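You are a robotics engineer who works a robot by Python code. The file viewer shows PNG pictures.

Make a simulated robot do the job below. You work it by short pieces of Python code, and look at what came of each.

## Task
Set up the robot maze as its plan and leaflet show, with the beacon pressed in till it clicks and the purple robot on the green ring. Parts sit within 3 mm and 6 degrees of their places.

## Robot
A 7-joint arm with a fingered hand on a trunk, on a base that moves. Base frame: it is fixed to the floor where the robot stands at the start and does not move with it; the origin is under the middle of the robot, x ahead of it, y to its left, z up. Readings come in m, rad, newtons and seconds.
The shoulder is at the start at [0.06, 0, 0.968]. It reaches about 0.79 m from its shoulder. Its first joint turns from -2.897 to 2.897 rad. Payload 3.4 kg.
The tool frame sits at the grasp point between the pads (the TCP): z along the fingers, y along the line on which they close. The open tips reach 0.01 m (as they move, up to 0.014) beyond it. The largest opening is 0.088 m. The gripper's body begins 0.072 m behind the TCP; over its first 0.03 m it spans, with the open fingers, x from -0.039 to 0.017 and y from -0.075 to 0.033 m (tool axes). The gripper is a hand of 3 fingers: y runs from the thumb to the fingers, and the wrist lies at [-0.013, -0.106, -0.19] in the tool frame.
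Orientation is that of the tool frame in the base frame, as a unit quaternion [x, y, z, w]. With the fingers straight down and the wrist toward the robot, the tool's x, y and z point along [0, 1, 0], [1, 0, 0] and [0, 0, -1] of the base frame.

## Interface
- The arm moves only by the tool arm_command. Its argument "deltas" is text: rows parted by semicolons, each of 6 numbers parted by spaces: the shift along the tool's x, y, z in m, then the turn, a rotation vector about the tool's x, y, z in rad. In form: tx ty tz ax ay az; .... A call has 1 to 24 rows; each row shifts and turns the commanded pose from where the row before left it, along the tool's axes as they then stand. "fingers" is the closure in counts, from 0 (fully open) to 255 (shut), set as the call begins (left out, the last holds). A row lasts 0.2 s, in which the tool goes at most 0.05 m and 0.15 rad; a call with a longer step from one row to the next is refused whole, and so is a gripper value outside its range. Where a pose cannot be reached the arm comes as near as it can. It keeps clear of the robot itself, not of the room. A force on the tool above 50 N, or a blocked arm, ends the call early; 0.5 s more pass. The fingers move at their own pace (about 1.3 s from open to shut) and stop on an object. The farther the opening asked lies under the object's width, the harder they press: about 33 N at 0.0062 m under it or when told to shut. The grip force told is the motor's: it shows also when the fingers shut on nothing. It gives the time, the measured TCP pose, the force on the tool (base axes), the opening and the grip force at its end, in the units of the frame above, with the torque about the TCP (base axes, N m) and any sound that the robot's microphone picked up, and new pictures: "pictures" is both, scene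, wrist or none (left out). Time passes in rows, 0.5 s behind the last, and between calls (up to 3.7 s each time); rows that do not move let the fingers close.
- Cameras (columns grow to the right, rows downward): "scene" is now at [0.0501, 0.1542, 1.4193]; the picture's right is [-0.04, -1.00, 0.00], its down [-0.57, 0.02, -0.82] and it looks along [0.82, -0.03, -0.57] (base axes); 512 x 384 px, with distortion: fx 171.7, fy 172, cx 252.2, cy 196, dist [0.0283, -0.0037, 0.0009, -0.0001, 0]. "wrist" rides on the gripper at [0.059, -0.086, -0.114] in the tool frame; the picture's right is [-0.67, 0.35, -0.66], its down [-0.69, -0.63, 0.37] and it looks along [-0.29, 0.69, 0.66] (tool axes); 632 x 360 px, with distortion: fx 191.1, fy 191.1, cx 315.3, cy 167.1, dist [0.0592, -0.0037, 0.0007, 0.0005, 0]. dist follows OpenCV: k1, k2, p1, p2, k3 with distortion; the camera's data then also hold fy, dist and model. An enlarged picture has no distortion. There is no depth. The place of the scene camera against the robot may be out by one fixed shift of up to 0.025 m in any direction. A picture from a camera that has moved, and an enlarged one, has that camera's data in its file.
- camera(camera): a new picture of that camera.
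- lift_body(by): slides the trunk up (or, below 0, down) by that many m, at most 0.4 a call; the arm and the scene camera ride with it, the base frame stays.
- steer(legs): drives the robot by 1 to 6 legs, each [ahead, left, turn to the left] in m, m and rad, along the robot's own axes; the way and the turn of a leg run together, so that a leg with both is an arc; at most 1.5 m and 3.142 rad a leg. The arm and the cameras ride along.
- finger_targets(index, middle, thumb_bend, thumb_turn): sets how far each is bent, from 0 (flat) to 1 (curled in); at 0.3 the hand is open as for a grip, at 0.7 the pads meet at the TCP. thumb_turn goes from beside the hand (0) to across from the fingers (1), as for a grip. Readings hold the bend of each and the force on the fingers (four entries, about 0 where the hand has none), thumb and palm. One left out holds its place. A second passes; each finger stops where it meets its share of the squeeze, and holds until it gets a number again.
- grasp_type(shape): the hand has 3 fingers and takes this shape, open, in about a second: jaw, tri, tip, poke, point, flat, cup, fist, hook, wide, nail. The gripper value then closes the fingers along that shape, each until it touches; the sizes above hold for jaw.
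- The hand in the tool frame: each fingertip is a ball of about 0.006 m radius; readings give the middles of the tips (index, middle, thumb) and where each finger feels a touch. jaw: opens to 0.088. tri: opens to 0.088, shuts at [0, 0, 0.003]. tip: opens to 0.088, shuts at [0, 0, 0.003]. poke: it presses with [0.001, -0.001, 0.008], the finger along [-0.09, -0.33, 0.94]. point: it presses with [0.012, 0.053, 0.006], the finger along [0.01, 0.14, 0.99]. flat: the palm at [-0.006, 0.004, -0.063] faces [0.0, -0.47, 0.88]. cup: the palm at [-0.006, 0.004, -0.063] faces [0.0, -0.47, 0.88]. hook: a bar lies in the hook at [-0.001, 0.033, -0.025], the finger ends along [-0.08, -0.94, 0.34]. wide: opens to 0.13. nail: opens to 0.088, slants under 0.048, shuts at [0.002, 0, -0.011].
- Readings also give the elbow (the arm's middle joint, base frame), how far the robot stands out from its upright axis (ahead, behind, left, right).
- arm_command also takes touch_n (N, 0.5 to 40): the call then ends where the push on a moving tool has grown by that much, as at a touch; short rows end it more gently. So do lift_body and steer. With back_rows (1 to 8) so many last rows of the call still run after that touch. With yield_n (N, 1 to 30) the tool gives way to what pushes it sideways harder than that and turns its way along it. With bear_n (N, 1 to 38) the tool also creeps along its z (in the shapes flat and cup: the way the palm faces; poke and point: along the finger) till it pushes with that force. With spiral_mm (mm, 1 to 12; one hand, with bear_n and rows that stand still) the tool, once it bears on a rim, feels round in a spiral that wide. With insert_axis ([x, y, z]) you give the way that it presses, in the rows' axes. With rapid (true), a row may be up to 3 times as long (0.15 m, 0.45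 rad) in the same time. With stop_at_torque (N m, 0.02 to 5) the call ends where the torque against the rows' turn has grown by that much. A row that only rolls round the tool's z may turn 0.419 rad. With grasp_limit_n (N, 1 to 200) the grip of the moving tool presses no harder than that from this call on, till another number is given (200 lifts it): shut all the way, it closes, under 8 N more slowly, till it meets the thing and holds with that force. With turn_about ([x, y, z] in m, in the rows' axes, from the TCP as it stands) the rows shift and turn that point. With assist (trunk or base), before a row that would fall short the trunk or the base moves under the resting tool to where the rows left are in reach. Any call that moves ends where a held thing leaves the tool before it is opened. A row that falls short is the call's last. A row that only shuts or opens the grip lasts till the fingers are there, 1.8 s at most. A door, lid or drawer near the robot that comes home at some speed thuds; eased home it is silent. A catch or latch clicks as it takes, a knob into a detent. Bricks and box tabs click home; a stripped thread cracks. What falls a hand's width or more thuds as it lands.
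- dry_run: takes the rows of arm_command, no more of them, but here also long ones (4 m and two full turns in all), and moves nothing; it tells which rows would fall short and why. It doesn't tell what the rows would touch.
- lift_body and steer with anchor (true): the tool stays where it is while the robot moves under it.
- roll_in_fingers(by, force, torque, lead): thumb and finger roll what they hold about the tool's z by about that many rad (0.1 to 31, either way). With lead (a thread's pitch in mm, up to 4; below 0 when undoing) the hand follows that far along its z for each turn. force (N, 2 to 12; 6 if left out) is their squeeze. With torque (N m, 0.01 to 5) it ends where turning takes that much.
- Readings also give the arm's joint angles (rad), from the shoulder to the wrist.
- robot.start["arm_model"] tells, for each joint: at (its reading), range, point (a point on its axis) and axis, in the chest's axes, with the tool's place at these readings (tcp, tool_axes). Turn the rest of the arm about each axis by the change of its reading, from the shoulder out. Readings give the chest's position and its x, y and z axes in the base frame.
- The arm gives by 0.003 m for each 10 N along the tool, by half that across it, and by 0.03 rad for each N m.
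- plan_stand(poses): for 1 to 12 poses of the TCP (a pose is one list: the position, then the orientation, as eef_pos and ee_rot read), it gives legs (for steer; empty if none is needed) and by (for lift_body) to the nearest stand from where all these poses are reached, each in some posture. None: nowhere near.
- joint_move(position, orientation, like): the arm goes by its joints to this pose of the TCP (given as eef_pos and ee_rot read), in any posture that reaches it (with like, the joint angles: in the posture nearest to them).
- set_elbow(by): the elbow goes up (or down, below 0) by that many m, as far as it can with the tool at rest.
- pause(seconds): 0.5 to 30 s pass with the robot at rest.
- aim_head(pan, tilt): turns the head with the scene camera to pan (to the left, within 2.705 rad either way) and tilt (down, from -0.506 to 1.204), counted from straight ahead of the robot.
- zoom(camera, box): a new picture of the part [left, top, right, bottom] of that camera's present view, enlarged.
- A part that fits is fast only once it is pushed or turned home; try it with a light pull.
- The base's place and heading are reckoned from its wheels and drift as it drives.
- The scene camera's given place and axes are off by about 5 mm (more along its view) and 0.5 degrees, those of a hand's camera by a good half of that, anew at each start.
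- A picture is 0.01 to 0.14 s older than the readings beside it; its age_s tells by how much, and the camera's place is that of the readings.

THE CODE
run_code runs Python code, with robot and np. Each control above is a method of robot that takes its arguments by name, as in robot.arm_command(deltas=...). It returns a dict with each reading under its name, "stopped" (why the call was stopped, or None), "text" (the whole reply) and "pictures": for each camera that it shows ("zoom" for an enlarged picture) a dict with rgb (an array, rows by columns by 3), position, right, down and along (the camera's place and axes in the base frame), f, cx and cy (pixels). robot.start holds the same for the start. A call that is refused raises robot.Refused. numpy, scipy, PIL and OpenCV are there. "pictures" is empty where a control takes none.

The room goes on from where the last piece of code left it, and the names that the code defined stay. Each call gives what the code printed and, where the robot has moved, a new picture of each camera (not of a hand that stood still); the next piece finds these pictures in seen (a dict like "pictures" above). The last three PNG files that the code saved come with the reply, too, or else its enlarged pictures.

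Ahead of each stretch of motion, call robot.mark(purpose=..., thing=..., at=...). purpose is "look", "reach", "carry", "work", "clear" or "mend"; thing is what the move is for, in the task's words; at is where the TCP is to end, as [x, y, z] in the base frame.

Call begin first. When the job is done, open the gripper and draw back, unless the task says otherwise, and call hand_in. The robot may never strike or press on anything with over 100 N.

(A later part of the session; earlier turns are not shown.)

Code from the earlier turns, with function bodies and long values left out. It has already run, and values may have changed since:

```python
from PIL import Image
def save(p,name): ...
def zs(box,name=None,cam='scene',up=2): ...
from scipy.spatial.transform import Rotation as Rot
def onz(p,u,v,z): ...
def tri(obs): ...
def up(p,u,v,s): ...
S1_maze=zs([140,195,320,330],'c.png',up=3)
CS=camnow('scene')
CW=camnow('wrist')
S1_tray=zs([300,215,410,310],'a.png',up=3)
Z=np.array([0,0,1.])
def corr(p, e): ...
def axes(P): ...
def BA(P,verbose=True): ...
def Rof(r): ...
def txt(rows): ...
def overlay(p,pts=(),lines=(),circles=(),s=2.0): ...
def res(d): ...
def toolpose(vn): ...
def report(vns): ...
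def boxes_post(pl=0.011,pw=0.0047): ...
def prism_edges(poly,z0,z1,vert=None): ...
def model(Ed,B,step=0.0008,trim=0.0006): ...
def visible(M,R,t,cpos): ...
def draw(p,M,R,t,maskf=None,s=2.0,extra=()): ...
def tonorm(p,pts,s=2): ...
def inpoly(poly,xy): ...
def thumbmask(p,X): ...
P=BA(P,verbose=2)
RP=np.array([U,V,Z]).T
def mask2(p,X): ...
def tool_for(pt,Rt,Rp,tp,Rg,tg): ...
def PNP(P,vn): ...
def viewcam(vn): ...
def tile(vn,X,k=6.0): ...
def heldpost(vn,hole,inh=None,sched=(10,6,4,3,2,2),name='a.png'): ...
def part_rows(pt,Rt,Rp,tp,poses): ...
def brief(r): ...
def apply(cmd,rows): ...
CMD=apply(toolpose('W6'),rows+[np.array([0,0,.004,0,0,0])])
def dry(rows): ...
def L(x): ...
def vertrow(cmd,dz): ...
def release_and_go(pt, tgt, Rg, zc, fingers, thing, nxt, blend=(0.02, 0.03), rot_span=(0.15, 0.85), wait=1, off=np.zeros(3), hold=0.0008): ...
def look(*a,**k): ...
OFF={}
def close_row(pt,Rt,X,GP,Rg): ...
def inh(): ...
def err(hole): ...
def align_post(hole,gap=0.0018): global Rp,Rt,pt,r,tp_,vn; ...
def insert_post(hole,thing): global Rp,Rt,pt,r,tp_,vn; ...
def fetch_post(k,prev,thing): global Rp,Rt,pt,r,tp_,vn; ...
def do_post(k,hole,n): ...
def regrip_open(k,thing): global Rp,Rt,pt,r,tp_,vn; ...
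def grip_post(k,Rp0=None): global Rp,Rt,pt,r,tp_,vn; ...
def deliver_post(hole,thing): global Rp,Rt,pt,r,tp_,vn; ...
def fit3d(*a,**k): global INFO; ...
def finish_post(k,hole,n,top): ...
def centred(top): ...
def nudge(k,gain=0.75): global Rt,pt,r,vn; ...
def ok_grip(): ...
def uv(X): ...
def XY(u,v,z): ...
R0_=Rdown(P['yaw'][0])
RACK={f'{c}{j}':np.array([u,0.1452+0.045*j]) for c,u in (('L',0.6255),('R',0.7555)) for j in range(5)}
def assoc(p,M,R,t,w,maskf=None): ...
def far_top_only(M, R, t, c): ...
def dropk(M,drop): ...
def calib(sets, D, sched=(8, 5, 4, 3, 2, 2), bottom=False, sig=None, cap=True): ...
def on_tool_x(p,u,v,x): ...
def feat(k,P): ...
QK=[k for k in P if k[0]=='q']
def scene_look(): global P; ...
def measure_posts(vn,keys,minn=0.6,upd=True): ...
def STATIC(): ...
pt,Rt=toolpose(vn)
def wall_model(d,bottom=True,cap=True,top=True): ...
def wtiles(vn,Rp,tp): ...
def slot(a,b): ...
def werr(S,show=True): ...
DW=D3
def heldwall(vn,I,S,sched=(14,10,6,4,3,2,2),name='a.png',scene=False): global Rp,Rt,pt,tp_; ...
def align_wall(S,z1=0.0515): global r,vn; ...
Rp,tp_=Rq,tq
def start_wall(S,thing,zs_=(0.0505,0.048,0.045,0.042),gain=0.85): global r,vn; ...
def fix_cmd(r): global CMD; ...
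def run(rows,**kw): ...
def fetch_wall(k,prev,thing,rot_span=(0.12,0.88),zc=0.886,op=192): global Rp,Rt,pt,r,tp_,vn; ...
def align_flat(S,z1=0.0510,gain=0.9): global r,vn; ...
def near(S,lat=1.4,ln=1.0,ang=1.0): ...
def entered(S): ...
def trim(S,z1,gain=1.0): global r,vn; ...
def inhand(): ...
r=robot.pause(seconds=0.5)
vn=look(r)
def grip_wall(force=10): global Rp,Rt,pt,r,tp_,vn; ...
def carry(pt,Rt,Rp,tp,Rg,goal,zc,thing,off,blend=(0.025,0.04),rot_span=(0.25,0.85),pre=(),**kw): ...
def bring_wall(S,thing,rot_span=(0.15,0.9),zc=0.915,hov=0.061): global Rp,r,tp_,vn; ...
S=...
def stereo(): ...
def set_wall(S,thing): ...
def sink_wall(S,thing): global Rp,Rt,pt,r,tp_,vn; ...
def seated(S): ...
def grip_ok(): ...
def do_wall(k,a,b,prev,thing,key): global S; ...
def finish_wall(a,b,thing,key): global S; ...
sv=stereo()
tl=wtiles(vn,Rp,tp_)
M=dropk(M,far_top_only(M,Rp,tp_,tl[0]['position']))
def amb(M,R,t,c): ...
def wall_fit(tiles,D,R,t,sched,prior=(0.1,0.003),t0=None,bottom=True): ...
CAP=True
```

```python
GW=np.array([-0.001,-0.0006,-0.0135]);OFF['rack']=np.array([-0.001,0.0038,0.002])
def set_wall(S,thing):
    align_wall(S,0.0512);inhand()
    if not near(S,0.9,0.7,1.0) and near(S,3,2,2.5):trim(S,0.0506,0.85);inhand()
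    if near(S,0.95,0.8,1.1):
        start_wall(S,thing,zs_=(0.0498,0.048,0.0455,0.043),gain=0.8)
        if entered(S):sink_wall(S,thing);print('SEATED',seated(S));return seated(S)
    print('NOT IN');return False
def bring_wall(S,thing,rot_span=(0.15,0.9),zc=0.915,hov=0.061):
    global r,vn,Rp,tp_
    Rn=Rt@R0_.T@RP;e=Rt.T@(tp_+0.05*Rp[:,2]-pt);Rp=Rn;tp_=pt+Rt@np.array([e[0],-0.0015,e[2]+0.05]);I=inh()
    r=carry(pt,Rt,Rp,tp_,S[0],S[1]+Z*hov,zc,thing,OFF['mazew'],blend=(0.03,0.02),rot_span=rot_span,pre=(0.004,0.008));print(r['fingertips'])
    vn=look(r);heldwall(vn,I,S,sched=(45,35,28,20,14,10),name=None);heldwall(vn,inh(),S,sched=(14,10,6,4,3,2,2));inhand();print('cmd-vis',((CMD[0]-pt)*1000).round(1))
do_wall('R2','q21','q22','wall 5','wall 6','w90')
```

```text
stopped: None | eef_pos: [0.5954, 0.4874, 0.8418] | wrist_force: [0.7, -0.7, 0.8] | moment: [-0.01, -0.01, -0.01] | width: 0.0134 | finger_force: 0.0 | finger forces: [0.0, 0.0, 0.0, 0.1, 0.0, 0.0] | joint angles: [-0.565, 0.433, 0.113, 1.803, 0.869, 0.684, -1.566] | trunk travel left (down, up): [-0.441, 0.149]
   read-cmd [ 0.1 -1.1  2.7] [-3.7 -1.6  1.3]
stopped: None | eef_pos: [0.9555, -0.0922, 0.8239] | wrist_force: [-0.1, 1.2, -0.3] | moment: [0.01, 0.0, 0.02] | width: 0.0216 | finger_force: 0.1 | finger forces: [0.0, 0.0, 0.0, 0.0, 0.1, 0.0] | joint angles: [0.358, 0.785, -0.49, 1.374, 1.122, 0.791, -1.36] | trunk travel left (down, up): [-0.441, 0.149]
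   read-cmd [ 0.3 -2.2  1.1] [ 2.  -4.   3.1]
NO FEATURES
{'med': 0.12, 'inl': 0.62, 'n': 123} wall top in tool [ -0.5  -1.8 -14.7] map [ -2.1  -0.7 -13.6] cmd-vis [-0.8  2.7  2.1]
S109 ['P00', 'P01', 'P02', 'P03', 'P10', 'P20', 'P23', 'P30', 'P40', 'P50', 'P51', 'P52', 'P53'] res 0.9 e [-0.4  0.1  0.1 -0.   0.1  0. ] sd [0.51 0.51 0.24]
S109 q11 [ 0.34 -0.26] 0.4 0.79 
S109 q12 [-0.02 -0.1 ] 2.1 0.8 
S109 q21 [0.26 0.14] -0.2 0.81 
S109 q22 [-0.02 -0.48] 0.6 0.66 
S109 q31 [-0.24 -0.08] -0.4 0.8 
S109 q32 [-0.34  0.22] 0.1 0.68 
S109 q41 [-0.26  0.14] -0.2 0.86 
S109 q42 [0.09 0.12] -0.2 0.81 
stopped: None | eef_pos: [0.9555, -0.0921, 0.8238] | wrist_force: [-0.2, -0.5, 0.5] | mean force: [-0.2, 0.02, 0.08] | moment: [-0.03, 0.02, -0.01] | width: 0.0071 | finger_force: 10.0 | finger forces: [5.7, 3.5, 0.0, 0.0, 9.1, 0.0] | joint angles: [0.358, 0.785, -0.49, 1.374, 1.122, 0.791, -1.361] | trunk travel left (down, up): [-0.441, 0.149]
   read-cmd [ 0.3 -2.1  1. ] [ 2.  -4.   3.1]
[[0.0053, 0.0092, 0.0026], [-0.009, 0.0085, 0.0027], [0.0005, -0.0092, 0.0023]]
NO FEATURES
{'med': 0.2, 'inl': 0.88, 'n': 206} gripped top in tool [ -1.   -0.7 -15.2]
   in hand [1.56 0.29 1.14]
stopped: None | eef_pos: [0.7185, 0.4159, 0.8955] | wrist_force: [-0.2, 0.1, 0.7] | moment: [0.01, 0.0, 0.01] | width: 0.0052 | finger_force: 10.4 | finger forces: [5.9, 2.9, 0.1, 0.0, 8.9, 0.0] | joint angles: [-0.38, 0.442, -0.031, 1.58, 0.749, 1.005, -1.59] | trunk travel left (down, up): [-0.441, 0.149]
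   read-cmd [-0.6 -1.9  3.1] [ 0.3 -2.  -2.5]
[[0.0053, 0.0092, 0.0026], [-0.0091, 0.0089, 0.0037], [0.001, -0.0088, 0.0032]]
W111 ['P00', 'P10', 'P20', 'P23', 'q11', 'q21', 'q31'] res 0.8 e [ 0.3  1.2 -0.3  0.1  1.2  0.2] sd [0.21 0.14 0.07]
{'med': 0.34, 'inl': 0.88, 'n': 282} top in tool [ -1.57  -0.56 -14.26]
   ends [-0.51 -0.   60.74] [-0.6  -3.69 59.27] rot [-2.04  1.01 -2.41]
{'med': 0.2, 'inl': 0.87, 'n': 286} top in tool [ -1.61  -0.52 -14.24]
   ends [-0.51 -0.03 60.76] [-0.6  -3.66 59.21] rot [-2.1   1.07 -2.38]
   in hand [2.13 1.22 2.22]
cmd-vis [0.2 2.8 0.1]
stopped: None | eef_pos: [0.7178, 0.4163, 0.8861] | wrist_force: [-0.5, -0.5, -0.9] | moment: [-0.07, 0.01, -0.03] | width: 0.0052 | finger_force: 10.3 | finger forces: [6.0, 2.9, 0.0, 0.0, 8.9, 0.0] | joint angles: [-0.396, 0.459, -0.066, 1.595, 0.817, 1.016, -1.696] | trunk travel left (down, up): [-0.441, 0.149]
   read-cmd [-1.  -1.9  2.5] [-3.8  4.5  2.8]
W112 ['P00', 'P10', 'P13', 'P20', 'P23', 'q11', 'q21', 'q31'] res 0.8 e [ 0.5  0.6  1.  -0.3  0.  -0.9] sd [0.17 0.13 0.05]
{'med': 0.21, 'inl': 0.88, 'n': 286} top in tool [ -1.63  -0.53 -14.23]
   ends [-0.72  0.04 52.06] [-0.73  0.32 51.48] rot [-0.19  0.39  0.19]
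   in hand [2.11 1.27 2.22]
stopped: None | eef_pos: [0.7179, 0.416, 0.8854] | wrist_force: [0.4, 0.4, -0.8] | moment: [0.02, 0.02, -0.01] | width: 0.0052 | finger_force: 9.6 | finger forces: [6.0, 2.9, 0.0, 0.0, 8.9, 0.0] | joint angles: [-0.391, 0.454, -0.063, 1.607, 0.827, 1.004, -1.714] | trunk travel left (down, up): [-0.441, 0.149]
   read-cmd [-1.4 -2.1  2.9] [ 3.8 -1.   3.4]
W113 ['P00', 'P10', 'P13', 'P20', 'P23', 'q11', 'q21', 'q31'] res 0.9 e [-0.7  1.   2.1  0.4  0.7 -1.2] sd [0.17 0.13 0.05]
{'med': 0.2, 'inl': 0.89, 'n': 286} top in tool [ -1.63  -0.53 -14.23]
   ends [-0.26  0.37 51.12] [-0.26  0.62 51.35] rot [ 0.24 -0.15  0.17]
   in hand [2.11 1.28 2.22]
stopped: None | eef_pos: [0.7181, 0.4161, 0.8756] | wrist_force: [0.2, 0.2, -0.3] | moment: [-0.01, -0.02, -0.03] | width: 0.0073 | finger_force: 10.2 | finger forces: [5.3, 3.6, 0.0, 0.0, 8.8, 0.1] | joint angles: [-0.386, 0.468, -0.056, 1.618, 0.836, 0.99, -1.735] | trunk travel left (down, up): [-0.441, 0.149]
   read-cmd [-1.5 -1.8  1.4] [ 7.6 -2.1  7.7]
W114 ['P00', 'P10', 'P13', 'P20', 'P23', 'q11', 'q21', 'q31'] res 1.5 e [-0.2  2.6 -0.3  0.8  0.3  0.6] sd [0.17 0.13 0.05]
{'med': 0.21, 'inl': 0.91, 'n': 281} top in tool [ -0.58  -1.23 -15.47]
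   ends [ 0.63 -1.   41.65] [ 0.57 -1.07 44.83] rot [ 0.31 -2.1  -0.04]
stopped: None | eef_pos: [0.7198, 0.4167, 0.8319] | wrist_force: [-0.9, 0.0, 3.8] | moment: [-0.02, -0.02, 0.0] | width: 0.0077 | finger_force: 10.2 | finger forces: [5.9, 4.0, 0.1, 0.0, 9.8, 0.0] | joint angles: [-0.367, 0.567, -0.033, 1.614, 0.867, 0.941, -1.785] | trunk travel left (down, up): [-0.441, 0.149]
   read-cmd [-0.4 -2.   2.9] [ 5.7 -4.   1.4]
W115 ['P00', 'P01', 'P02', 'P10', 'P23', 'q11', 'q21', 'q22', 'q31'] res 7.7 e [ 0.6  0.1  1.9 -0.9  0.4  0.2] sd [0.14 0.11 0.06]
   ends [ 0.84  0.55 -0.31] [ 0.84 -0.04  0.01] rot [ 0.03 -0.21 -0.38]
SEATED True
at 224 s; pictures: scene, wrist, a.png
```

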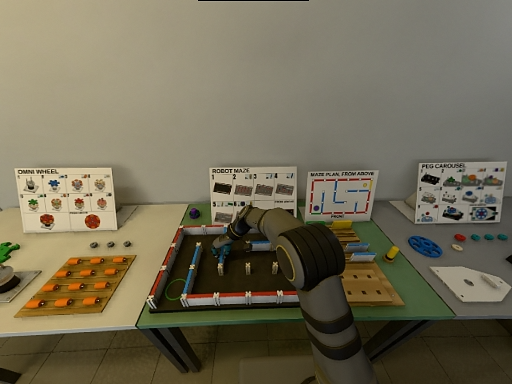

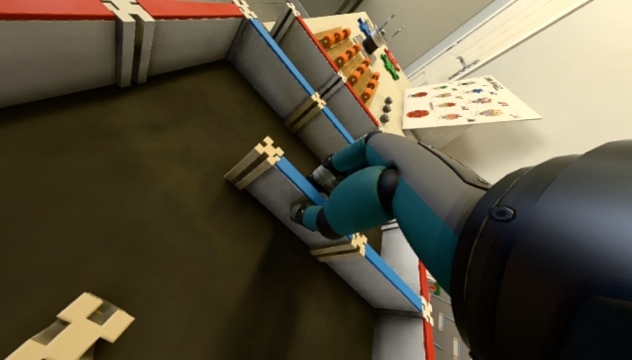

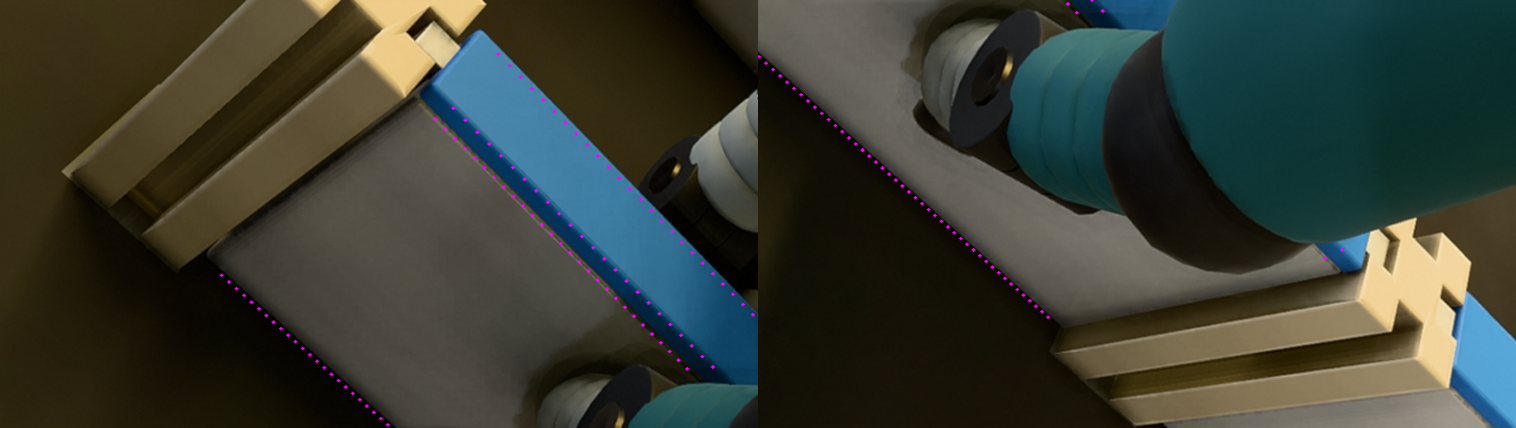

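```python
do_wall('R1','q21','q31','wall 6','wall 7','w0')
```

```text
stopped: None | eef_pos: [0.7195, 0.4168, 0.8315] | wrist_force: [0.3, -0.8, 0.3] | moment: [-0.01, -0.02, 0.01] | width: 0.017 | finger_force: 0.1 | finger forces: [0.0, 0.1, 0.1, 0.0, 0.1, 0.0] | joint angles: [-0.367, 0.567, -0.031, 1.616, 0.866, 0.941, -1.784] | trunk travel left (down, up): [-0.441, 0.149]
   read-cmd [-0.7 -1.9 -0.1] [ 3.7 -4.3  1.4]
stopped: None | eef_pos: [0.9132, -0.1039, 0.8249] | wrist_force: [-0.3, 0.3, -0.8] | moment: [-0.03, -0.01, 0.01] | width: 0.0236 | finger_force: 0.1 | finger forces: [0.0, 0.0, 0.0, 0.1, 0.1, 0.1] | joint angles: [0.361, 0.661, -0.517, 1.574, 1.155, 0.777, -1.492] | trunk travel left (down, up): [-0.441, 0.149]
   read-cmd [ 1.3 -1.4  2.1] [-1.6  1.2  0.3]
NO FEATURES
{'med': 0.08, 'inl': 0.7, 'n': 121} wall top in tool [ -0.   -1.7 -12.6] map [  0.4  -0.6 -11.2] cmd-vis [-1.4  5.2 -0.3]
S117 ['P00', 'P01', 'P02', 'P03', 'P10', 'P20', 'P23', 'P30', 'P40', 'P50', 'P51', 'P52', 'P53'] res 0.9 e [-0.6  0.   0.2  0.  -0.   0.1] sd [0.51 0.51 0.24]
S117 q11 [ 0.35 -0.27] 0.4 0.78 
S117 q12 [-0.   -0.22] 2.4 0.9 
S117 q21 [-0.06  0.11] 0.2 0.78 
S117 q22 [0.22 0.17] -0.4 0.68 
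S117 q31 [-0.24 -0.07] -0.2 0.81 
S117 q32 [-0.35  0.26] -0.2 0.78 
S117 q41 [-0.22  0.16] 0.2 0.89 
S117 q42 [ 0.07 -0.05] -0.3 0.76 
stopped: None | eef_pos: [0.9117, -0.1038, 0.8233] | wrist_force: [0.4, -0.3, -0.5] | mean force: [-0.07, 0.13, 0.36] | moment: [0.02, 0.02, -0.01] | width: 0.0064 | finger_force: 10.1 | finger forces: [6.1, 3.4, 0.0, 0.1, 9.4, 0.0] | joint angles: [0.36, 0.66, -0.515, 1.581, 1.159, 0.773, -1.496] | trunk travel left (down, up): [-0.441, 0.149]
   read-cmd [-0.2 -1.3  0.5] [-1.6  1.2 -2.5]
[[0.0063, 0.0097, 0.0031], [-0.0086, 0.0092, 0.0032], [0.0005, -0.0091, 0.0018]]
NO FEATURES
{'med': 0.13, 'inl': 0.95, 'n': 149} gripped top in tool [  0.1  -0.9 -13.2]
   in hand [ 0.79  0.02 -0.68]
stopped: None | eef_pos: [0.6856, 0.3544, 0.8965] | wrist_force: [-0.1, 0.4, 0.0] | moment: [-0.01, 0.01, -0.02] | width: 0.0059 | finger_force: 10.0 | finger forces: [5.6, 2.9, 0.0, 0.0, 8.5, 0.0] | joint angles: [-0.229, 0.0, 0.45, 2.152, -0.745, 0.593, 1.234] | trunk travel left (down, up): [-0.441, 0.149]
   read-cmd [-2.  -2.1  0.9] [ 3.2 -2.4  2. ]
[[0.0063, 0.0097, 0.0031], [-0.0086, 0.0092, 0.0032], [0.0006, -0.0084, 0.0019]]
W119 ['P13', 'P20', 'P23', 'P51', 'P52', 'q11', 'q12', 'q21', 'q22', 'q41'] res 1.3 e [ 2.8  3.  -1.5  1.   0.3  1.1] sd [0.16 0.12 0.05]
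{'med': 0.21, 'inl': 0.92, 'n': 258} top in tool [  0.53  -0.99 -13.09]
   ends [ 0.45 -0.55 60.94] [ 0.45 -0.7  60.8 ] rot [-1.63  0.1  -0.1 ]
{'med': 0.17, 'inl': 0.94, 'n': 263} top in tool [  0.49  -0.96 -13.02]
   ends [ 0.47 -0.52 60.91] [ 0.47 -0.7  60.71] rot [-1.65  0.13 -0.12]
   in hand [1.78 0.05 0.21]
cmd-vis [-0.6  3.8  1.2]
stopped: None | eef_pos: [0.6864, 0.3554, 0.8863] | wrist_force: [0.2, 0.1, -0.2] | moment: [-0.03, 0.0, 0.0] | width: 0.0059 | finger_force: 9.8 | finger forces: [5.6, 2.9, 0.0, 0.0, 8.5, 0.0] | joint angles: [-0.239, 0.014, 0.459, 2.183, -0.859, 0.571, 1.358] | trunk travel left (down, up): [-0.441, 0.149]
   read-cmd [-0.6 -1.5  0.2] [ 1.1  0.7 -0.1]
W120 ['P13', 'P20', 'P23', 'P51', 'P52', 'q11', 'q12', 'q21', 'q22', 'q41'] res 1.4 e [ 1.7  1.7 -0.5  1.6 -0.9  0.7] sd [0.15 0.11 0.05]
{'med': 0.19, 'inl': 0.92, 'n': 265} top in tool [  0.47  -0.95 -13.01]
   ends [-0.92  0.2  51.25] [-0.92 -0.05 51.17] rot [-0.03  0.06 -0.17]
   in hand [1.81 0.08 0.21]
stopped: None | eef_pos: [0.6858, 0.3546, 0.8868] | wrist_force: [0.3, -0.5, -1.0] | moment: [-0.02, 0.0, 0.01] | width: 0.0059 | finger_force: 10.3 | finger forces: [5.5, 2.9, 0.0, 0.0, 8.5, 0.0] | joint angles: [-0.237, 0.01, 0.457, 2.189, -0.859, 0.567, 1.356] | trunk travel left (down, up): [-0.441, 0.149]
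   read-cmd [-1.3 -1.5  1.3] [ 1.7  1.4 -2.6]
W121 ['P13', 'P20', 'P23', 'P51', 'P52', 'q11', 'q12', 'q21', 'q22', 'q41'] res 1.3 e [-0.4  2.6  1.4  0.7 -0.5  0.7] sd [0.15 0.11 0.05]
{'med': 0.2, 'inl': 0.9, 'n': 264} top in tool [  0.47  -0.94 -13.01]
   ends [ 0.18 -0.45 50.71] [ 0.18 -0.66 50.63] rot [-0.05  0.05 -0.14]
   in hand [1.81 0.08 0.21]
stopped: None | eef_pos: [0.6858, 0.3545, 0.8785] | wrist_force: [-0.6, 0.0, -0.1] | moment: [0.0, -0.01, -0.01] | width: 0.0059 | finger_force: 10.2 | finger forces: [5.6, 2.9, 0.1, 0.0, 8.5, 0.0] | joint angles: [-0.239, 0.028, 0.456, 2.199, -0.901, 0.548, 1.391] | trunk travel left (down, up): [-0.441, 0.149]
   read-cmd [-1.6 -1.9  0.7] [4.9 2.6 2.7]
W122 ['P13', 'P20', 'P23', 'P51', 'q11', 'q12', 'q21', 'q22', 'q41'] res 1.3 e [-1.6  2.2 -0.1 -0.3  0.1  1. ] sd [0.16 0.11 0.04]
{'med': 0.24, 'inl': 0.88, 'n': 260} top in tool [  0.44  -0.96 -13.  ]
   ends [ 0.34  0.03 43.14] [ 0.34  0.48 42.88] rot [-0.05  0.17  0.3 ]
stopped: None | eef_pos: [0.6882, 0.3545, 0.8358] | wrist_force: [-1.0, 0.4, 4.0] | moment: [0.03, 0.0, 0.03] | width: 0.0058 | finger_force: 10.1 | finger forces: [5.6, 3.2, 0.0, 0.0, 9.7, 0.0] | joint angles: [-0.278, 0.148, 0.429, 2.236, -1.185, 0.513, 1.688] | trunk travel left (down, up): [-0.441, 0.149]
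   read-cmd [ 1.1 -2.1  3. ] [5.2 1.1 2.3]
W123 ['P23', 'P33', 'q11', 'q21', 'q22', 'q41'] res 6.0 e [0.9 2.7 1.3 1.5 0.2 0.8] sd [0.27 0.23 0.08]
   ends [-0.08  1.5   0.16] [-0.08  1.36 -0.03] rot [ 0.07  0.12 -0.09]
SEATED True
at 241 s; pictures: scene, wrist, a.png
```

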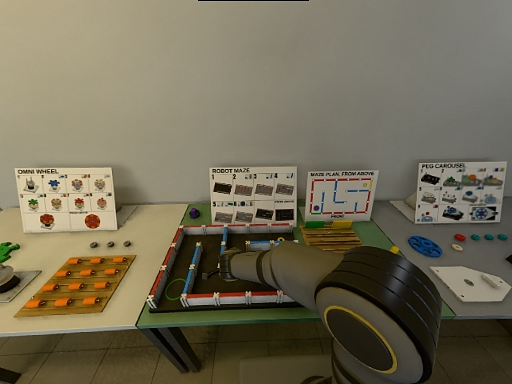

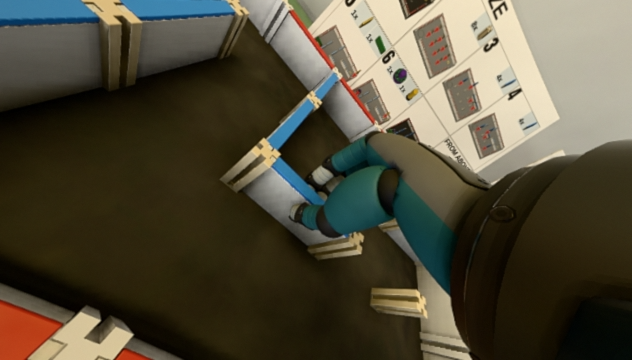

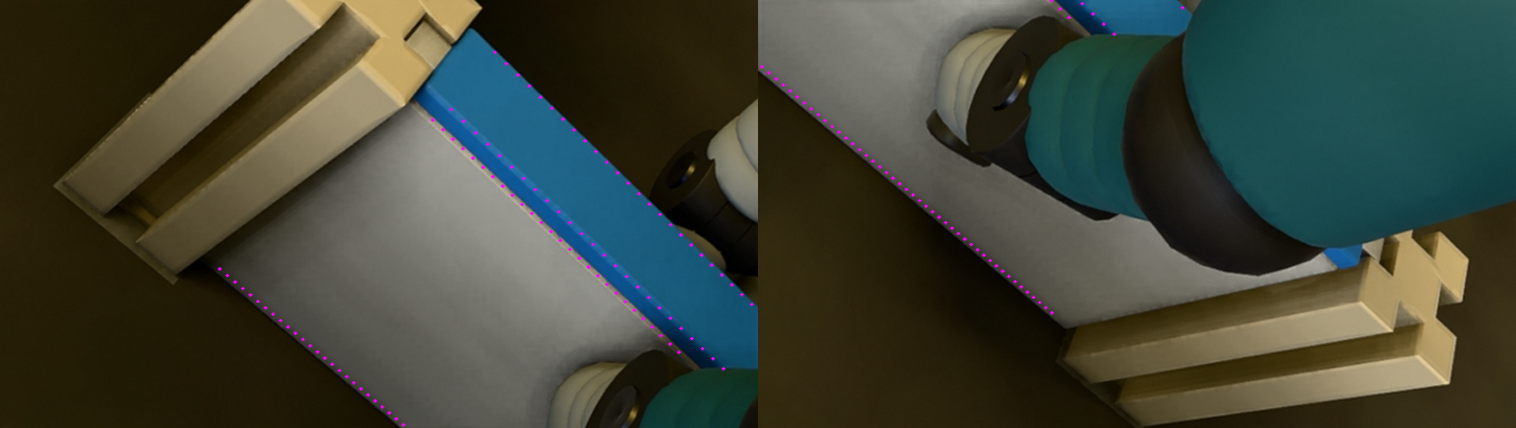

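```python
do_wall('R0','P40','q41','wall 7','wall 8','w90')
```

```text
stopped: None | eef_pos: [0.6879, 0.354, 0.8353] | wrist_force: [-0.1, 0.2, 0.8] | moment: [-0.02, -0.04, -0.02] | width: 0.0133 | finger_force: 0.0 | finger forces: [0.1, 0.0, 0.0, 0.1, 0.0, 0.0] | joint angles: [-0.278, 0.147, 0.429, 2.238, -1.185, 0.513, 1.689] | trunk travel left (down, up): [-0.441, 0.149]
   read-cmd [ 0.8 -2.6  1.1] [5.2 1.1 0.7]
stopped: None | eef_pos: [0.8705, -0.1167, 0.8235] | wrist_force: [0.8, 0.4, -0.2] | moment: [-0.02, 0.03, -0.01] | width: 0.0208 | finger_force: 0.0 | finger forces: [0.0, 0.0, 0.0, 0.1, 0.1, 0.1] | joint angles: [0.106, 0.716, -0.918, 1.745, 1.435, 0.963, -1.702] | trunk travel left (down, up): [-0.441, 0.149]
   read-cmd [ 1.8 -1.8  0.7] [2.8 0.4 0.3]
NO FEATURES
{'med': 0.09, 'inl': 0.67, 'n': 125} wall top in tool [  0.1  -2.6 -14.9] map [ -1.   -2.1 -14.2] cmd-vis [-2.4  3.3  2.7]
S125 ['P00', 'P01', 'P02', 'P03', 'P10', 'P20', 'P23', 'P30', 'P40', 'P50', 'P51', 'P52', 'P53'] res 0.9 e [-0.5  0.1  0.1 -0.1 -0.   0. ] sd [0.51 0.51 0.24]
S125 q11 [ 0.33 -0.28] 0.3 0.82 
S125 q12 [-0.03 -0.22] 2.3 0.78 
S125 q21 [-0.12  0.06] 0.0 0.66 
S125 q22 [0.19 0.1 ] -0.7 0.74 
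S125 q31 [0.26 0.24] -0.0 0.8 
S125 q32 [-0.39  0.22] 0.0 0.73 
S125 q41 [-0.24  0.21] 0.3 0.86 
S125 q42 [0.07 0.04] 0.3 0.82 
stopped: None | eef_pos: [0.8706, -0.1166, 0.8233] | wrist_force: [0.1, 0.4, 0.6] | mean force: [0.01, -0.05, 0.58] | moment: [-0.01, 0.04, 0.01] | width: 0.0046 | finger_force: 9.4 | finger forces: [5.4, 3.5, 0.0, 0.0, 8.7, 0.0] | joint angles: [0.106, 0.716, -0.918, 1.745, 1.435, 0.963, -1.703] | trunk travel left (down, up): [-0.441, 0.149]
   read-cmd [ 1.9 -1.7  0.5] [2.8 0.4 0.3]
[[0.0052, 0.009, 0.0033], [-0.0091, 0.01, 0.0041], [0.0002, -0.0079, 0.0032]]
NO FEATURES
{'med': 0.09, 'inl': 0.89, 'n': 180} gripped top in tool [ -0.   -0.1 -15.4]
   in hand [ 2.89 -0.07  0.13]
stopped: None | eef_pos: [0.6787, 0.1977, 0.894] | wrist_force: [-0.1, -0.2, -1.2] | moment: [0.01, 0.03, -0.02] | width: 0.0044 | finger_force: 9.4 | finger forces: [6.3, 3.7, 0.1, 0.0, 10.0, 0.1] | joint angles: [-0.572, 0.01, -0.717, 2.159, 0.709, 1.183, -2.059] | trunk travel left (down, up): [-0.441, 0.149]
   read-cmd [-0.8 -1.   1.8] [ 0.6 -4.  -0.1]
[[0.0057, 0.0086, 0.0028], [-0.0092, 0.0095, 0.0031], [0.001, -0.0095, 0.0038]]
W127 ['P00', 'P01', 'P10', 'P20', 'P30', 'P33', 'P40', 'P43', 'P50', 'q11', 'q42'] res 2.9 e [ 0.6  1.7 -0.4 -0.6  0.3 -0.6] sd [0.16 0.1  0.07]
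{'med': 0.16, 'inl': 0.94, 'n': 274} top in tool [  0.24  -0.78 -15.43]
   ends [ 0.25  0.72 59.25] [ 0.23 -0.47 60.56] rot [-1.99 -0.84 -0.8 ]
{'med': 0.14, 'inl': 0.95, 'n': 280} top in tool [  0.23  -0.77 -15.42]
   ends [ 0.26  0.72 59.25] [ 0.24 -0.48 60.54] rot [-2.01 -0.84 -0.81]
   in hand [ 2.11 -0.63  0.72]
cmd-vis [0.7 1.2 1.2]
stopped: None | eef_pos: [0.6807, 0.1971, 0.8848] | wrist_force: [0.6, -0.3, -0.9] | moment: [0.0, -0.02, 0.03] | width: 0.0044 | finger_force: 9.8 | finger forces: [6.2, 3.8, 0.0, 0.1, 9.9, 0.0] | joint angles: [-0.546, 0.075, -0.73, 2.15, 0.771, 1.23, -2.145] | trunk travel left (down, up): [-0.441, 0.149]
   read-cmd [ 0.6 -0.3  1.2] [5.1 1.2 2. ]
W128 ['P00', 'P01', 'P10', 'P20', 'P30', 'P33', 'P40', 'P50', 'q11', 'q32', 'q42'] res 3.0 e [ 1.3  1.9 -0.8  0.3 -0.2 -0.4] sd [0.15 0.1  0.07]
{'med': 0.15, 'inl': 0.94, 'n': 280} top in tool [  0.26  -0.77 -15.41]
   ends [ 0.33  0.22 51.38] [ 0.33  0.42 51.47] rot [ 0.2  -0.06  0.13]
   in hand [ 2.1 -0.7  0.8]
stopped: None | eef_pos: [0.6793, 0.1957, 0.8757] | wrist_force: [0.0, 0.3, -0.7] | moment: [0.0, -0.02, -0.03] | width: 0.0044 | finger_force: 9.9 | finger forces: [6.2, 3.9, 0.1, 0.1, 10.0, 0.1] | joint angles: [-0.539, 0.098, -0.728, 2.162, 0.791, 1.218, -2.176] | trunk travel left (down, up): [-0.441, 0.149]
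   read-cmd [-0.6 -1.5  0.5] [6.1 0.9 3.8]
W129 ['P00', 'P01', 'P10', 'P20', 'P30', 'P40', 'P50', 'q11', 'q32', 'q42'] res 3.0 e [ 0.7  1.2  0.7 -0.7  0.1 -0.8] sd [0.16 0.1  0.07]
{'med': 0.19, 'inl': 0.9, 'n': 273} top in tool [  0.27  -0.79 -15.44]
   ends [ 0.02 -0.68 42.81] [ 0.02 -0.53 42.9 ] rot [ 0.2  -0.05  0.1 ]
stopped: None | eef_pos: [0.6786, 0.1968, 0.8329] | wrist_force: [0.5, -0.9, 1.7] | moment: [0.0, 0.03, 0.02] | width: 0.0045 | finger_force: 9.6 | finger forces: [7.2, 3.7, 0.0, 0.0, 10.6, 0.0] | joint angles: [-0.571, 0.225, -0.771, 2.21, 0.911, 1.166, -2.323] | trunk travel left (down, up): [-0.441, 0.149]
   read-cmd [-1.  -0.5  2.6] [ 2.4 -4.1 -2.2]
W130 ['P00', 'P01', 'P10', 'P20', 'P30', 'P40', 'q11', 'q21', 'q41', 'q42'] res 1.5 e [ 0.3  0.6 -1.4 -0.4 -0.9 -0.1] sd [0.14 0.11 0.11]
   ends [-1.11  0.2   0.01] [-1.11 -0.37  0.1 ] rot [-0.29 -0.06 -0.38]
SEATED True
at 257 s; pictures: scene, wrist, a.png
```

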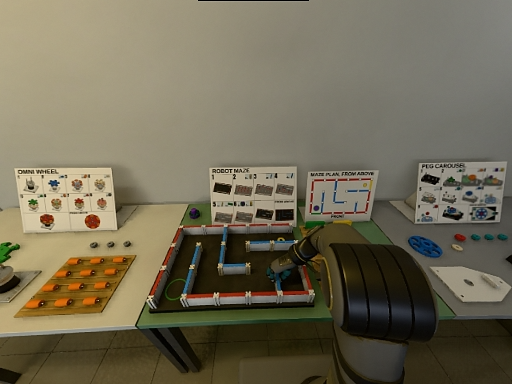

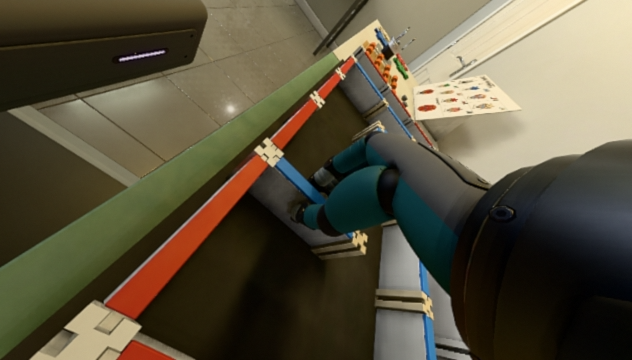

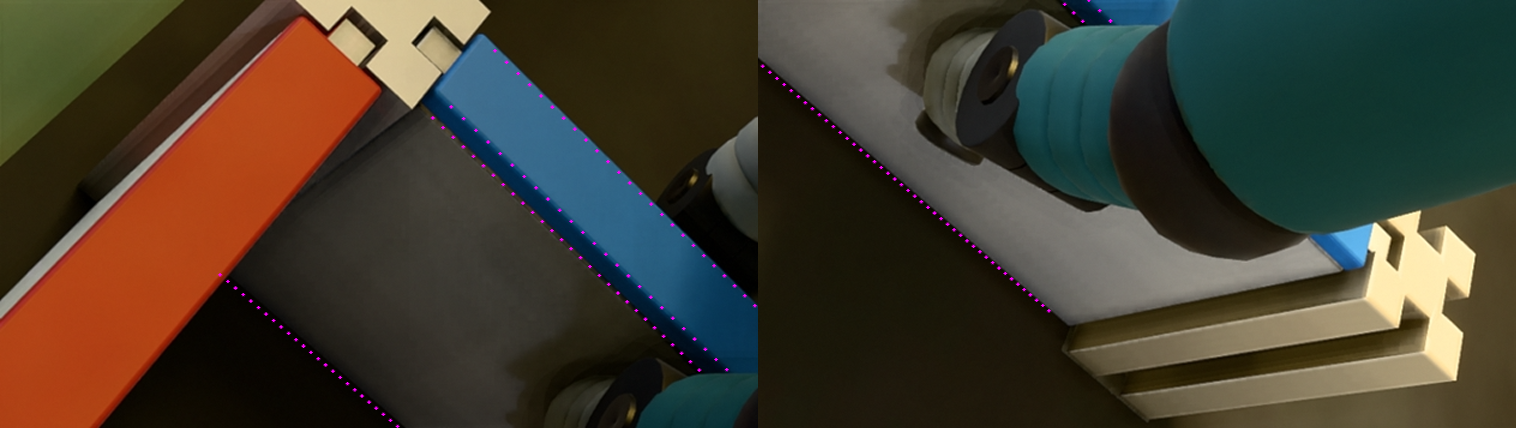

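```python
ST=corr(S1_tray,P['scene']+P['vS1']);SM=corr(S1_maze,P['scene']+P['vS1']);zt=P['O'][2]-0.018
print('plan foot',uv(onz(*up(ST,167,95,3),zt)),uv(onz(*up(ST,955,75,3),zt)),'leaflet foot R',uv(onz(*up(SM,1334,280,3),zt)))
cs=corr(CS,P['scene']+P['vS1']);cw=corr(CW,P['wrist']+P['vW1'])
print('plan top L',uv(tri([(cs,309,172),(cw,358.5,6)])[0]),'R',uv(tri([(cs,378,170.5),(cw,430.5,123)])[0]))
for k in ('R4','L4'):
    tgt=XY(*RACK[k],0.0377)-R0_@GW
    r0,rows,ps=release_and_go(pt,tgt,R0_,0.886,188,'','',off=OFF['rack'],blend=(0.02,0.025),rot_span=(0.12,0.88),hold=-0.0005)
    print(k,len(rows),robot.dry_run(deltas=txt(r0+rows))['text'])
    c=apply(CMD,r0+rows)
    print(robot.dry_run(deltas=txt([np.r_[CMD[1].T@(c[0]+Z*0.03-CMD[0]),Rot.from_matrix(CMD[1].T@c[1]).as_rotvec()],[0,0,-0.03,0,0,0],[0,0,-0.03,0,0,0]]))['text'])
z=zs([376,232,410,270],'a.png',up=2)
z=zs([176,198,216,228],'b.png',up=2)
```

```text
plan foot [ 0.5964  0.3784 -0.018 ] [ 0.938   0.3799 -0.018 ] leaflet foot R [ 0.5471  0.3471 -0.018 ]
plan top L [0.598  0.4604 0.2313] R [0.9355 0.4737 0.2251]
R4 19 every row is in reach
fingertips at the last pose, as now bent (base frame): [[1.049, -0.059, 0.82], [1.053, -0.072, 0.82], [1.033, -0.068, 0.82]]
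every row is in reach
fingertips at the last pose, as now bent (base frame): [[1.049, -0.059, 0.91], [1.053, -0.072, 0.91], [1.033, -0.068, 0.91]]
L4 18 every row is in reach
fingertips at the last pose, as now bent (base frame): [[1.013, 0.066, 0.82], [1.017, 0.054, 0.82], [0.997, 0.057, 0.82]]
every row is in reach
fingertips at the last pose, as now bent (base frame): [[1.013, 0.066, 0.911], [1.016, 0.053, 0.911], [0.997, 0.057, 0.911]]
at 257 s; pictures: scene, wrist, a.png, b.png
```

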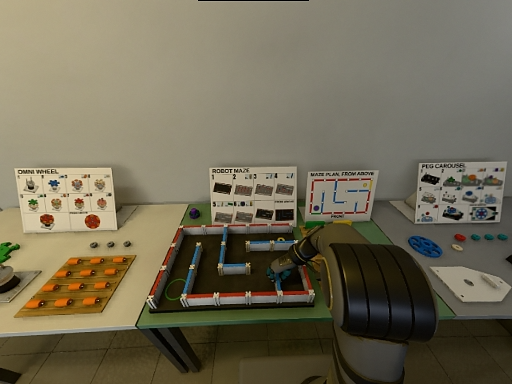

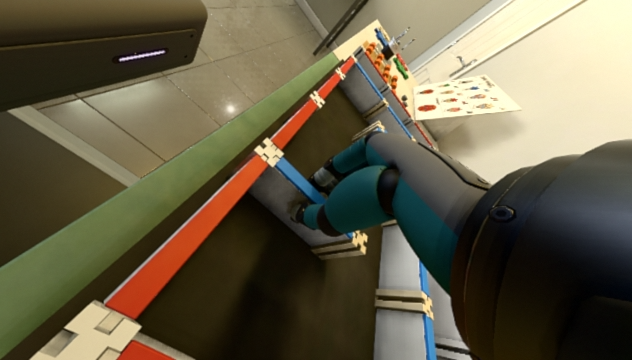

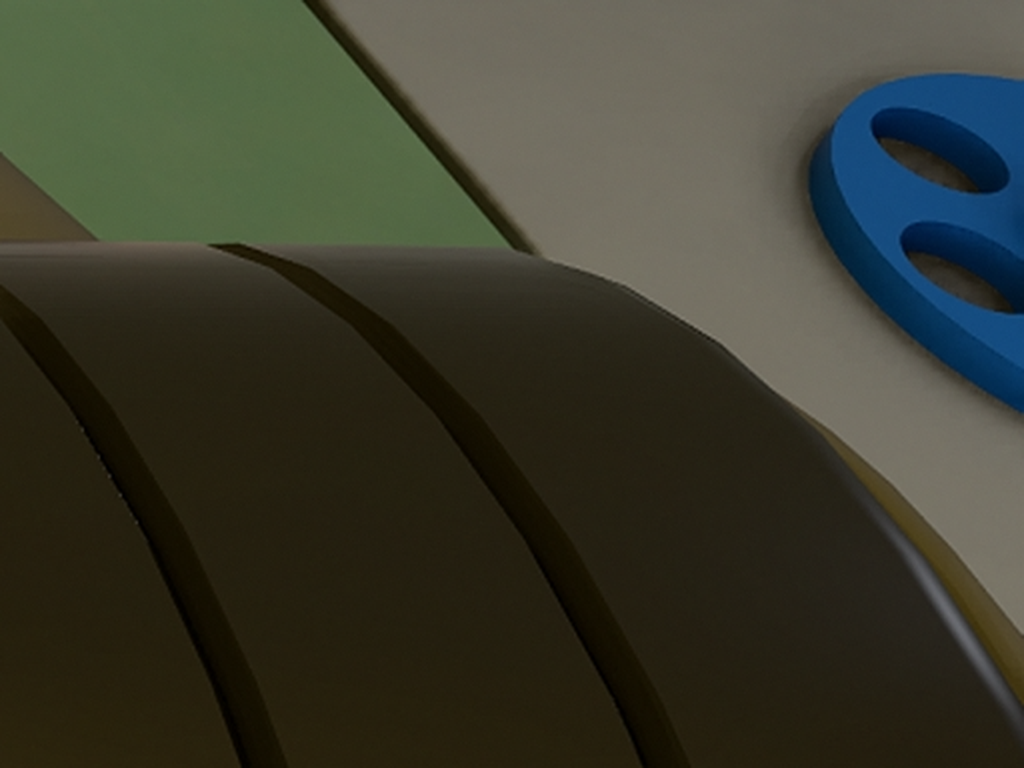

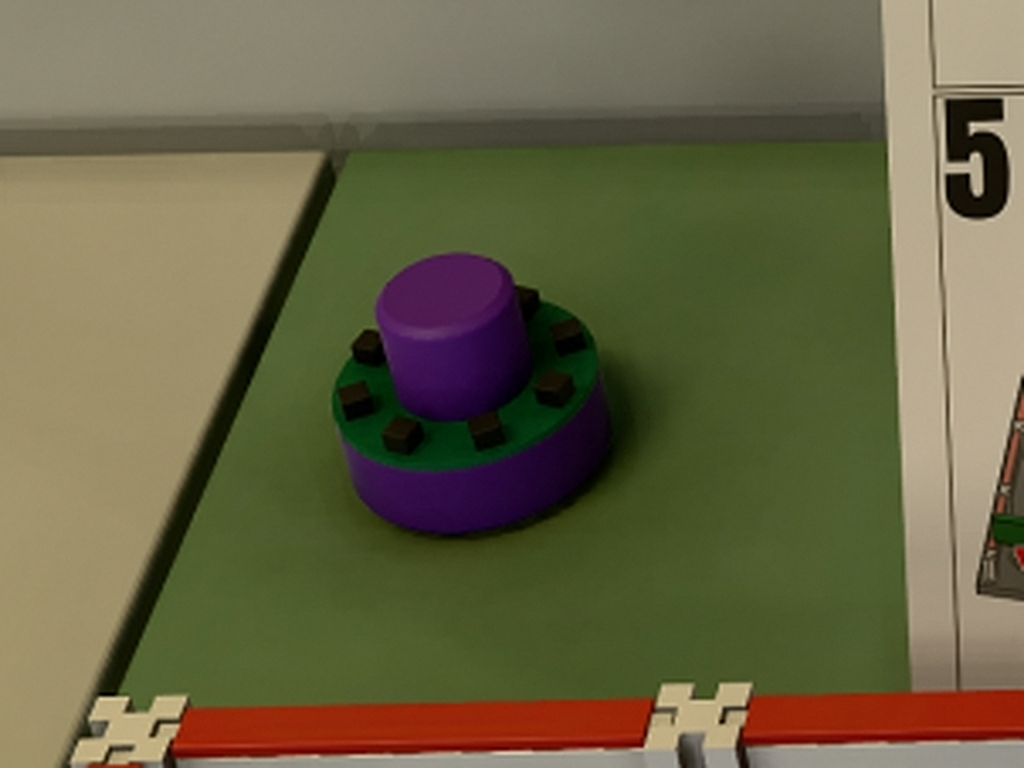

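```python
OFF['rack']=np.array([-0.0016,0.0036,0.002]);GW=np.array([-0.001,-0.0006,-0.0125])
e=fetch_wall('R4','wall 8','yellow gate',op=188)
sv=scene_look();measure_posts(sv,QK,minn=0.6)
t=tile(sv,XY(0.88,0.17,0.02));Image.fromarray(t['rgb']).resize((1024,768),Image.LANCZOS).save('b.png')
```

```text
stopped: None | eef_pos: [0.678, 0.1967, 0.8328] | wrist_force: [-0.1, -0.7, 0.7] | moment: [-0.04, 0.02, 0.01] | width: 0.0149 | finger_force: 0.1 | finger forces: [0.1, 0.1, 0.0, 0.0, 0.0, 0.0] | joint angles: [-0.569, 0.227, -0.771, 2.211, 0.913, 1.164, -2.325] | trunk travel left (down, up): [-0.441, 0.149]
   read-cmd [-1.6 -0.6  1. ] [ 2.4 -4.1 -2.2]
stopped: None | eef_pos: [1.0419, -0.066, 0.8251] | wrist_force: [-0.2, 0.1, -0.6] | moment: [0.0, 0.04, -0.01] | width: 0.0202 | finger_force: 0.0 | finger forces: [0.0, 0.1, 0.0, 0.0, 0.0, 0.1] | joint angles: [0.283, 1.211, -0.85, 0.744, 1.346, 1.009, -1.021] | trunk travel left (down, up): [-0.441, 0.149]
   read-cmd [ 0.9 -0.7  1.3] [ 4.8 -3.6  3.1]
NO FEATURES
{'med': 0.35, 'inl': 0.47, 'n': 127} wall top in tool [ -1.9  -4.  -15.8] map [ -3.   -0.2 -12.8] cmd-vis [-0.7  1.8  2.3]
S132 ['P00', 'P01', 'P02', 'P03', 'P10', 'P20', 'P23', 'P30', 'P40', 'P50', 'P51', 'P52', 'P53'] res 0.9 e [-0.3  0.1  0.2 -0.1  0.1  0. ] sd [0.51 0.52 0.24]
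S132 q11 [ 0.35 -0.24] 0.2 0.81 
S132 q12 [-0.03 -0.07] 2.2 0.89 
S132 q21 [-0.11  0.15] 0.1 0.66 
S132 q22 [0.21 0.1 ] 0.2 0.72 
S132 q31 [0.27 0.27] -0.3 0.84 
S132 q32 [-0.34  0.27] 0.2 0.69 
S132 q41 [0.03 0.23] 0.2 0.82 
S132 q42 [0.1  0.09] -0.4 0.78
at 262 s; pictures: scene, wrist, a.png, b.png
```

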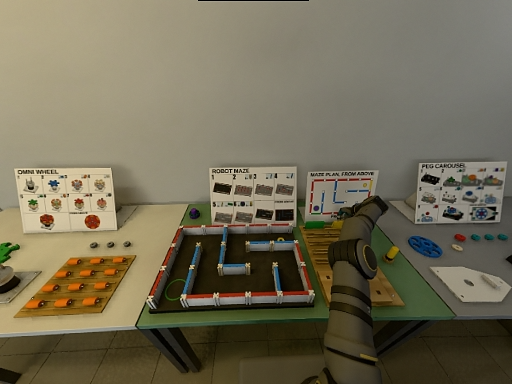

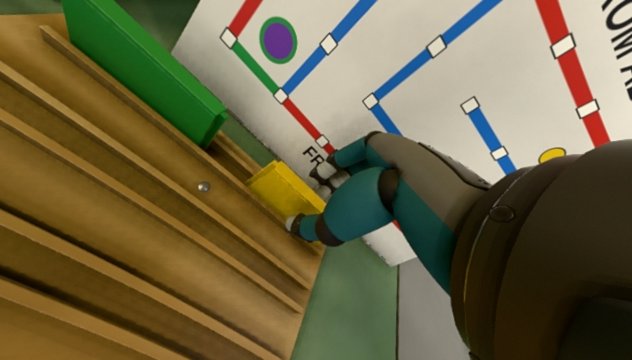

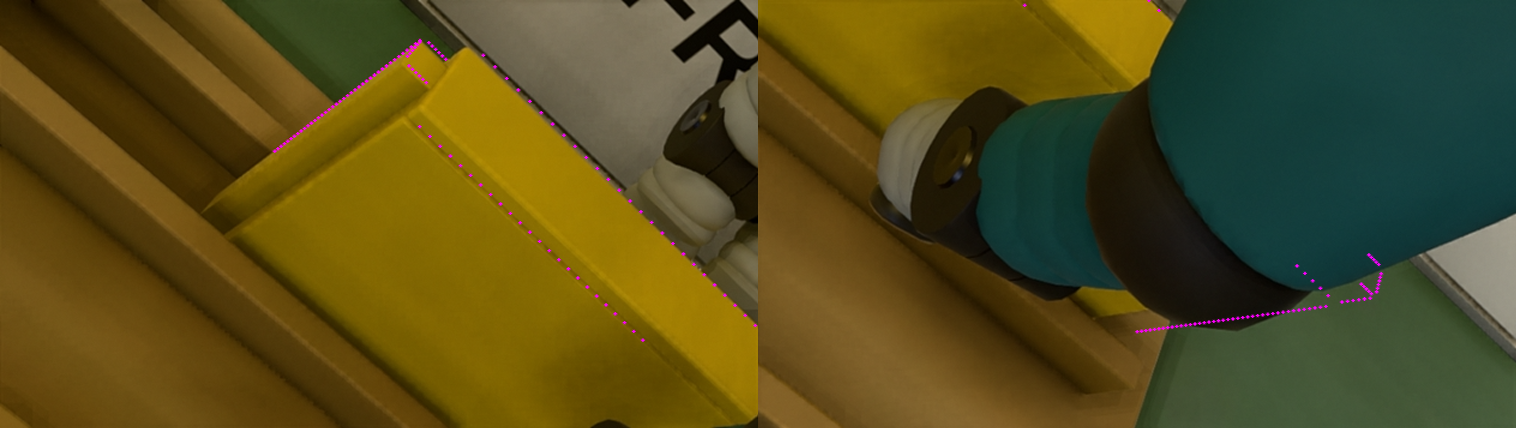

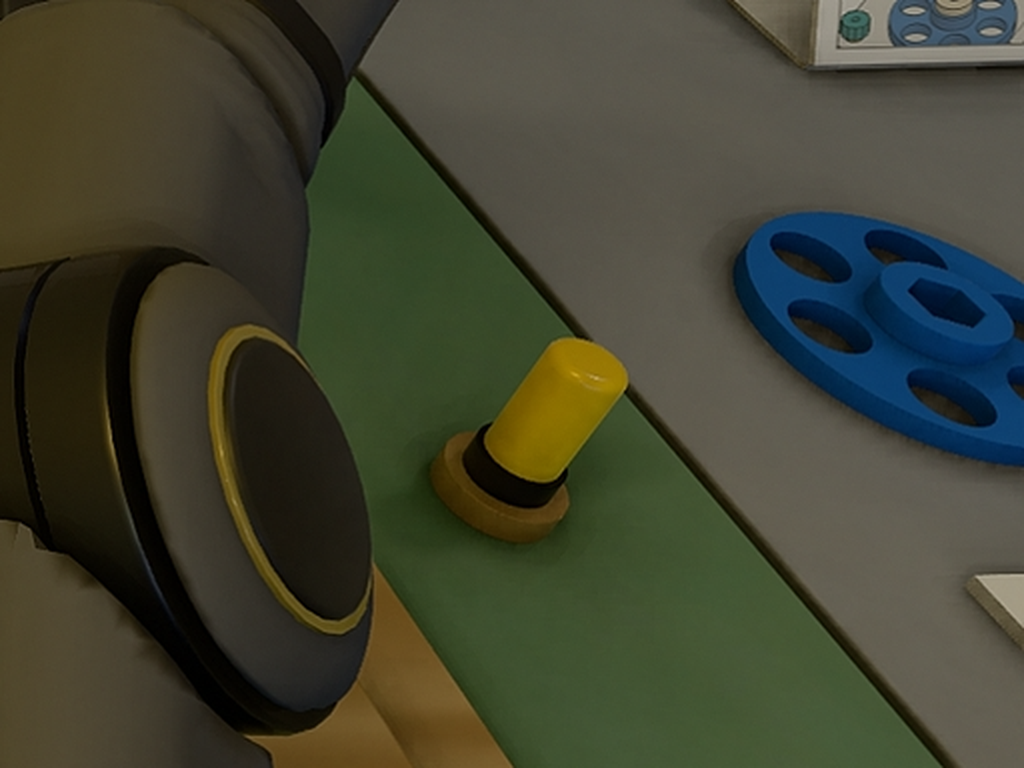

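```python
TB=t;TBv=sv
Rp=RP.copy();tp_=pt+Rt@np.array([-0.002,-0.001,0.0365])
grip_wall()
if grip_ok():
    tp_=pt+Rt@np.array([-0.002,-0.001,0.0365]);Rp=RP.copy()
    OFF['mazew']=OFF['w90'];S=slot('P52','P53');bring_wall(S,'yellow gate',rot_span=(0.2,0.95));stereo()
    tl=wtiles(vn,Rp,tp_);M=wall_model(DW);M=dropk(M,amb(M,Rp,tp_,tl[0]['position']))
    save(np.vstack([draw(t,M,Rp,tp_,thumbmask,2) for t in tl]),'a.png')
```

```text
stopped: None | eef_pos: [1.0419, -0.0658, 0.825] | wrist_force: [-0.1, 0.3, 0.3] | mean force: [-0.23, -0.01, 0.62] | moment: [-0.01, 0.04, -0.04] | width: 0.0052 | finger_force: 10.0 | finger forces: [6.8, 3.5, 0.1, 0.0, 10.3, 0.1] | joint angles: [0.283, 1.211, -0.85, 0.745, 1.346, 1.009, -1.023] | trunk travel left (down, up): [-0.441, 0.149]
   read-cmd [ 0.9 -0.5  1.2] [ 3.6 -5.2  4.7]
[[0.0066, 0.0092, 0.0028], [-0.0089, 0.0095, 0.003], [-0.0001, -0.0078, 0.0033]]
NO FEATURES
{'med': 0.15, 'inl': 0.9, 'n': 164} gripped top in tool [ -2.1  -0.2 -13.4]
   in hand [ 1.34 -0.33 -0.98]
stopped: None | eef_pos: [0.8982, 0.1576, 0.8952] | wrist_force: [0.4, -0.1, -0.4] | moment: [0.0, 0.01, -0.01] | width: 0.0047 | finger_force: 9.9 | finger forces: [7.1, 3.4, 0.0, 0.1, 10.2, 0.0] | joint angles: [-0.061, 0.946, -0.738, 0.934, 1.152, 1.754, -2.063] | trunk travel left (down, up): [-0.441, 0.149]
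   read-cmd [0.2 0.9 0.5] [ 2.   0.3 -1.8]
[[0.0066, 0.0092, 0.0028], [-0.0103, 0.0088, 0.0032], [0.0011, -0.0088, 0.0032]]
W134 ['P01', 'P02', 'P03', 'P13', 'P23', 'P51', 'P52', 'q11', 'q12', 'q21', 'q22', 'q31', 'q32', 'q41', 'q42'] res 1.1 e [ 2.3  2.   0.4 -0.6  0.4 -1.4] sd [0.14 0.12 0.12]
{'med': 0.15, 'inl': 0.92, 'n': 280} top in tool [ -1.52  -0.76 -13.92]
   ends [ 0.94  1.   60.66] [ 0.91 -1.04 61.24] rot [-1.65 -0.36 -1.36]
{'med': 0.12, 'inl': 0.96, 'n': 284} top in tool [ -1.55  -0.69 -13.83]
   ends [ 0.96  1.06 60.59] [ 0.93 -1.   61.15] rot [-1.69 -0.35 -1.37]
   in hand [ 1.87 -0.27  1.19]
cmd-vis [-0.3  0.7  1.1]
S135 ['P00', 'P01', 'P02', 'P03', 'P10', 'P20', 'P23', 'P30', 'P33', 'P40', 'P51', 'P52'] res 0.4 e [-0.7  0.1  0.1  0.  -0.2 -0. ] sd [0.53 0.54 0.26]
stereo minus wrist {'med': 0.27, 'inl': 0.77, 'n': 547} [-0.05 -0.1  -0.15] [-0.13  0.09 -0.28]
at 268 s; pictures: scene, wrist, b.png, a.png
```

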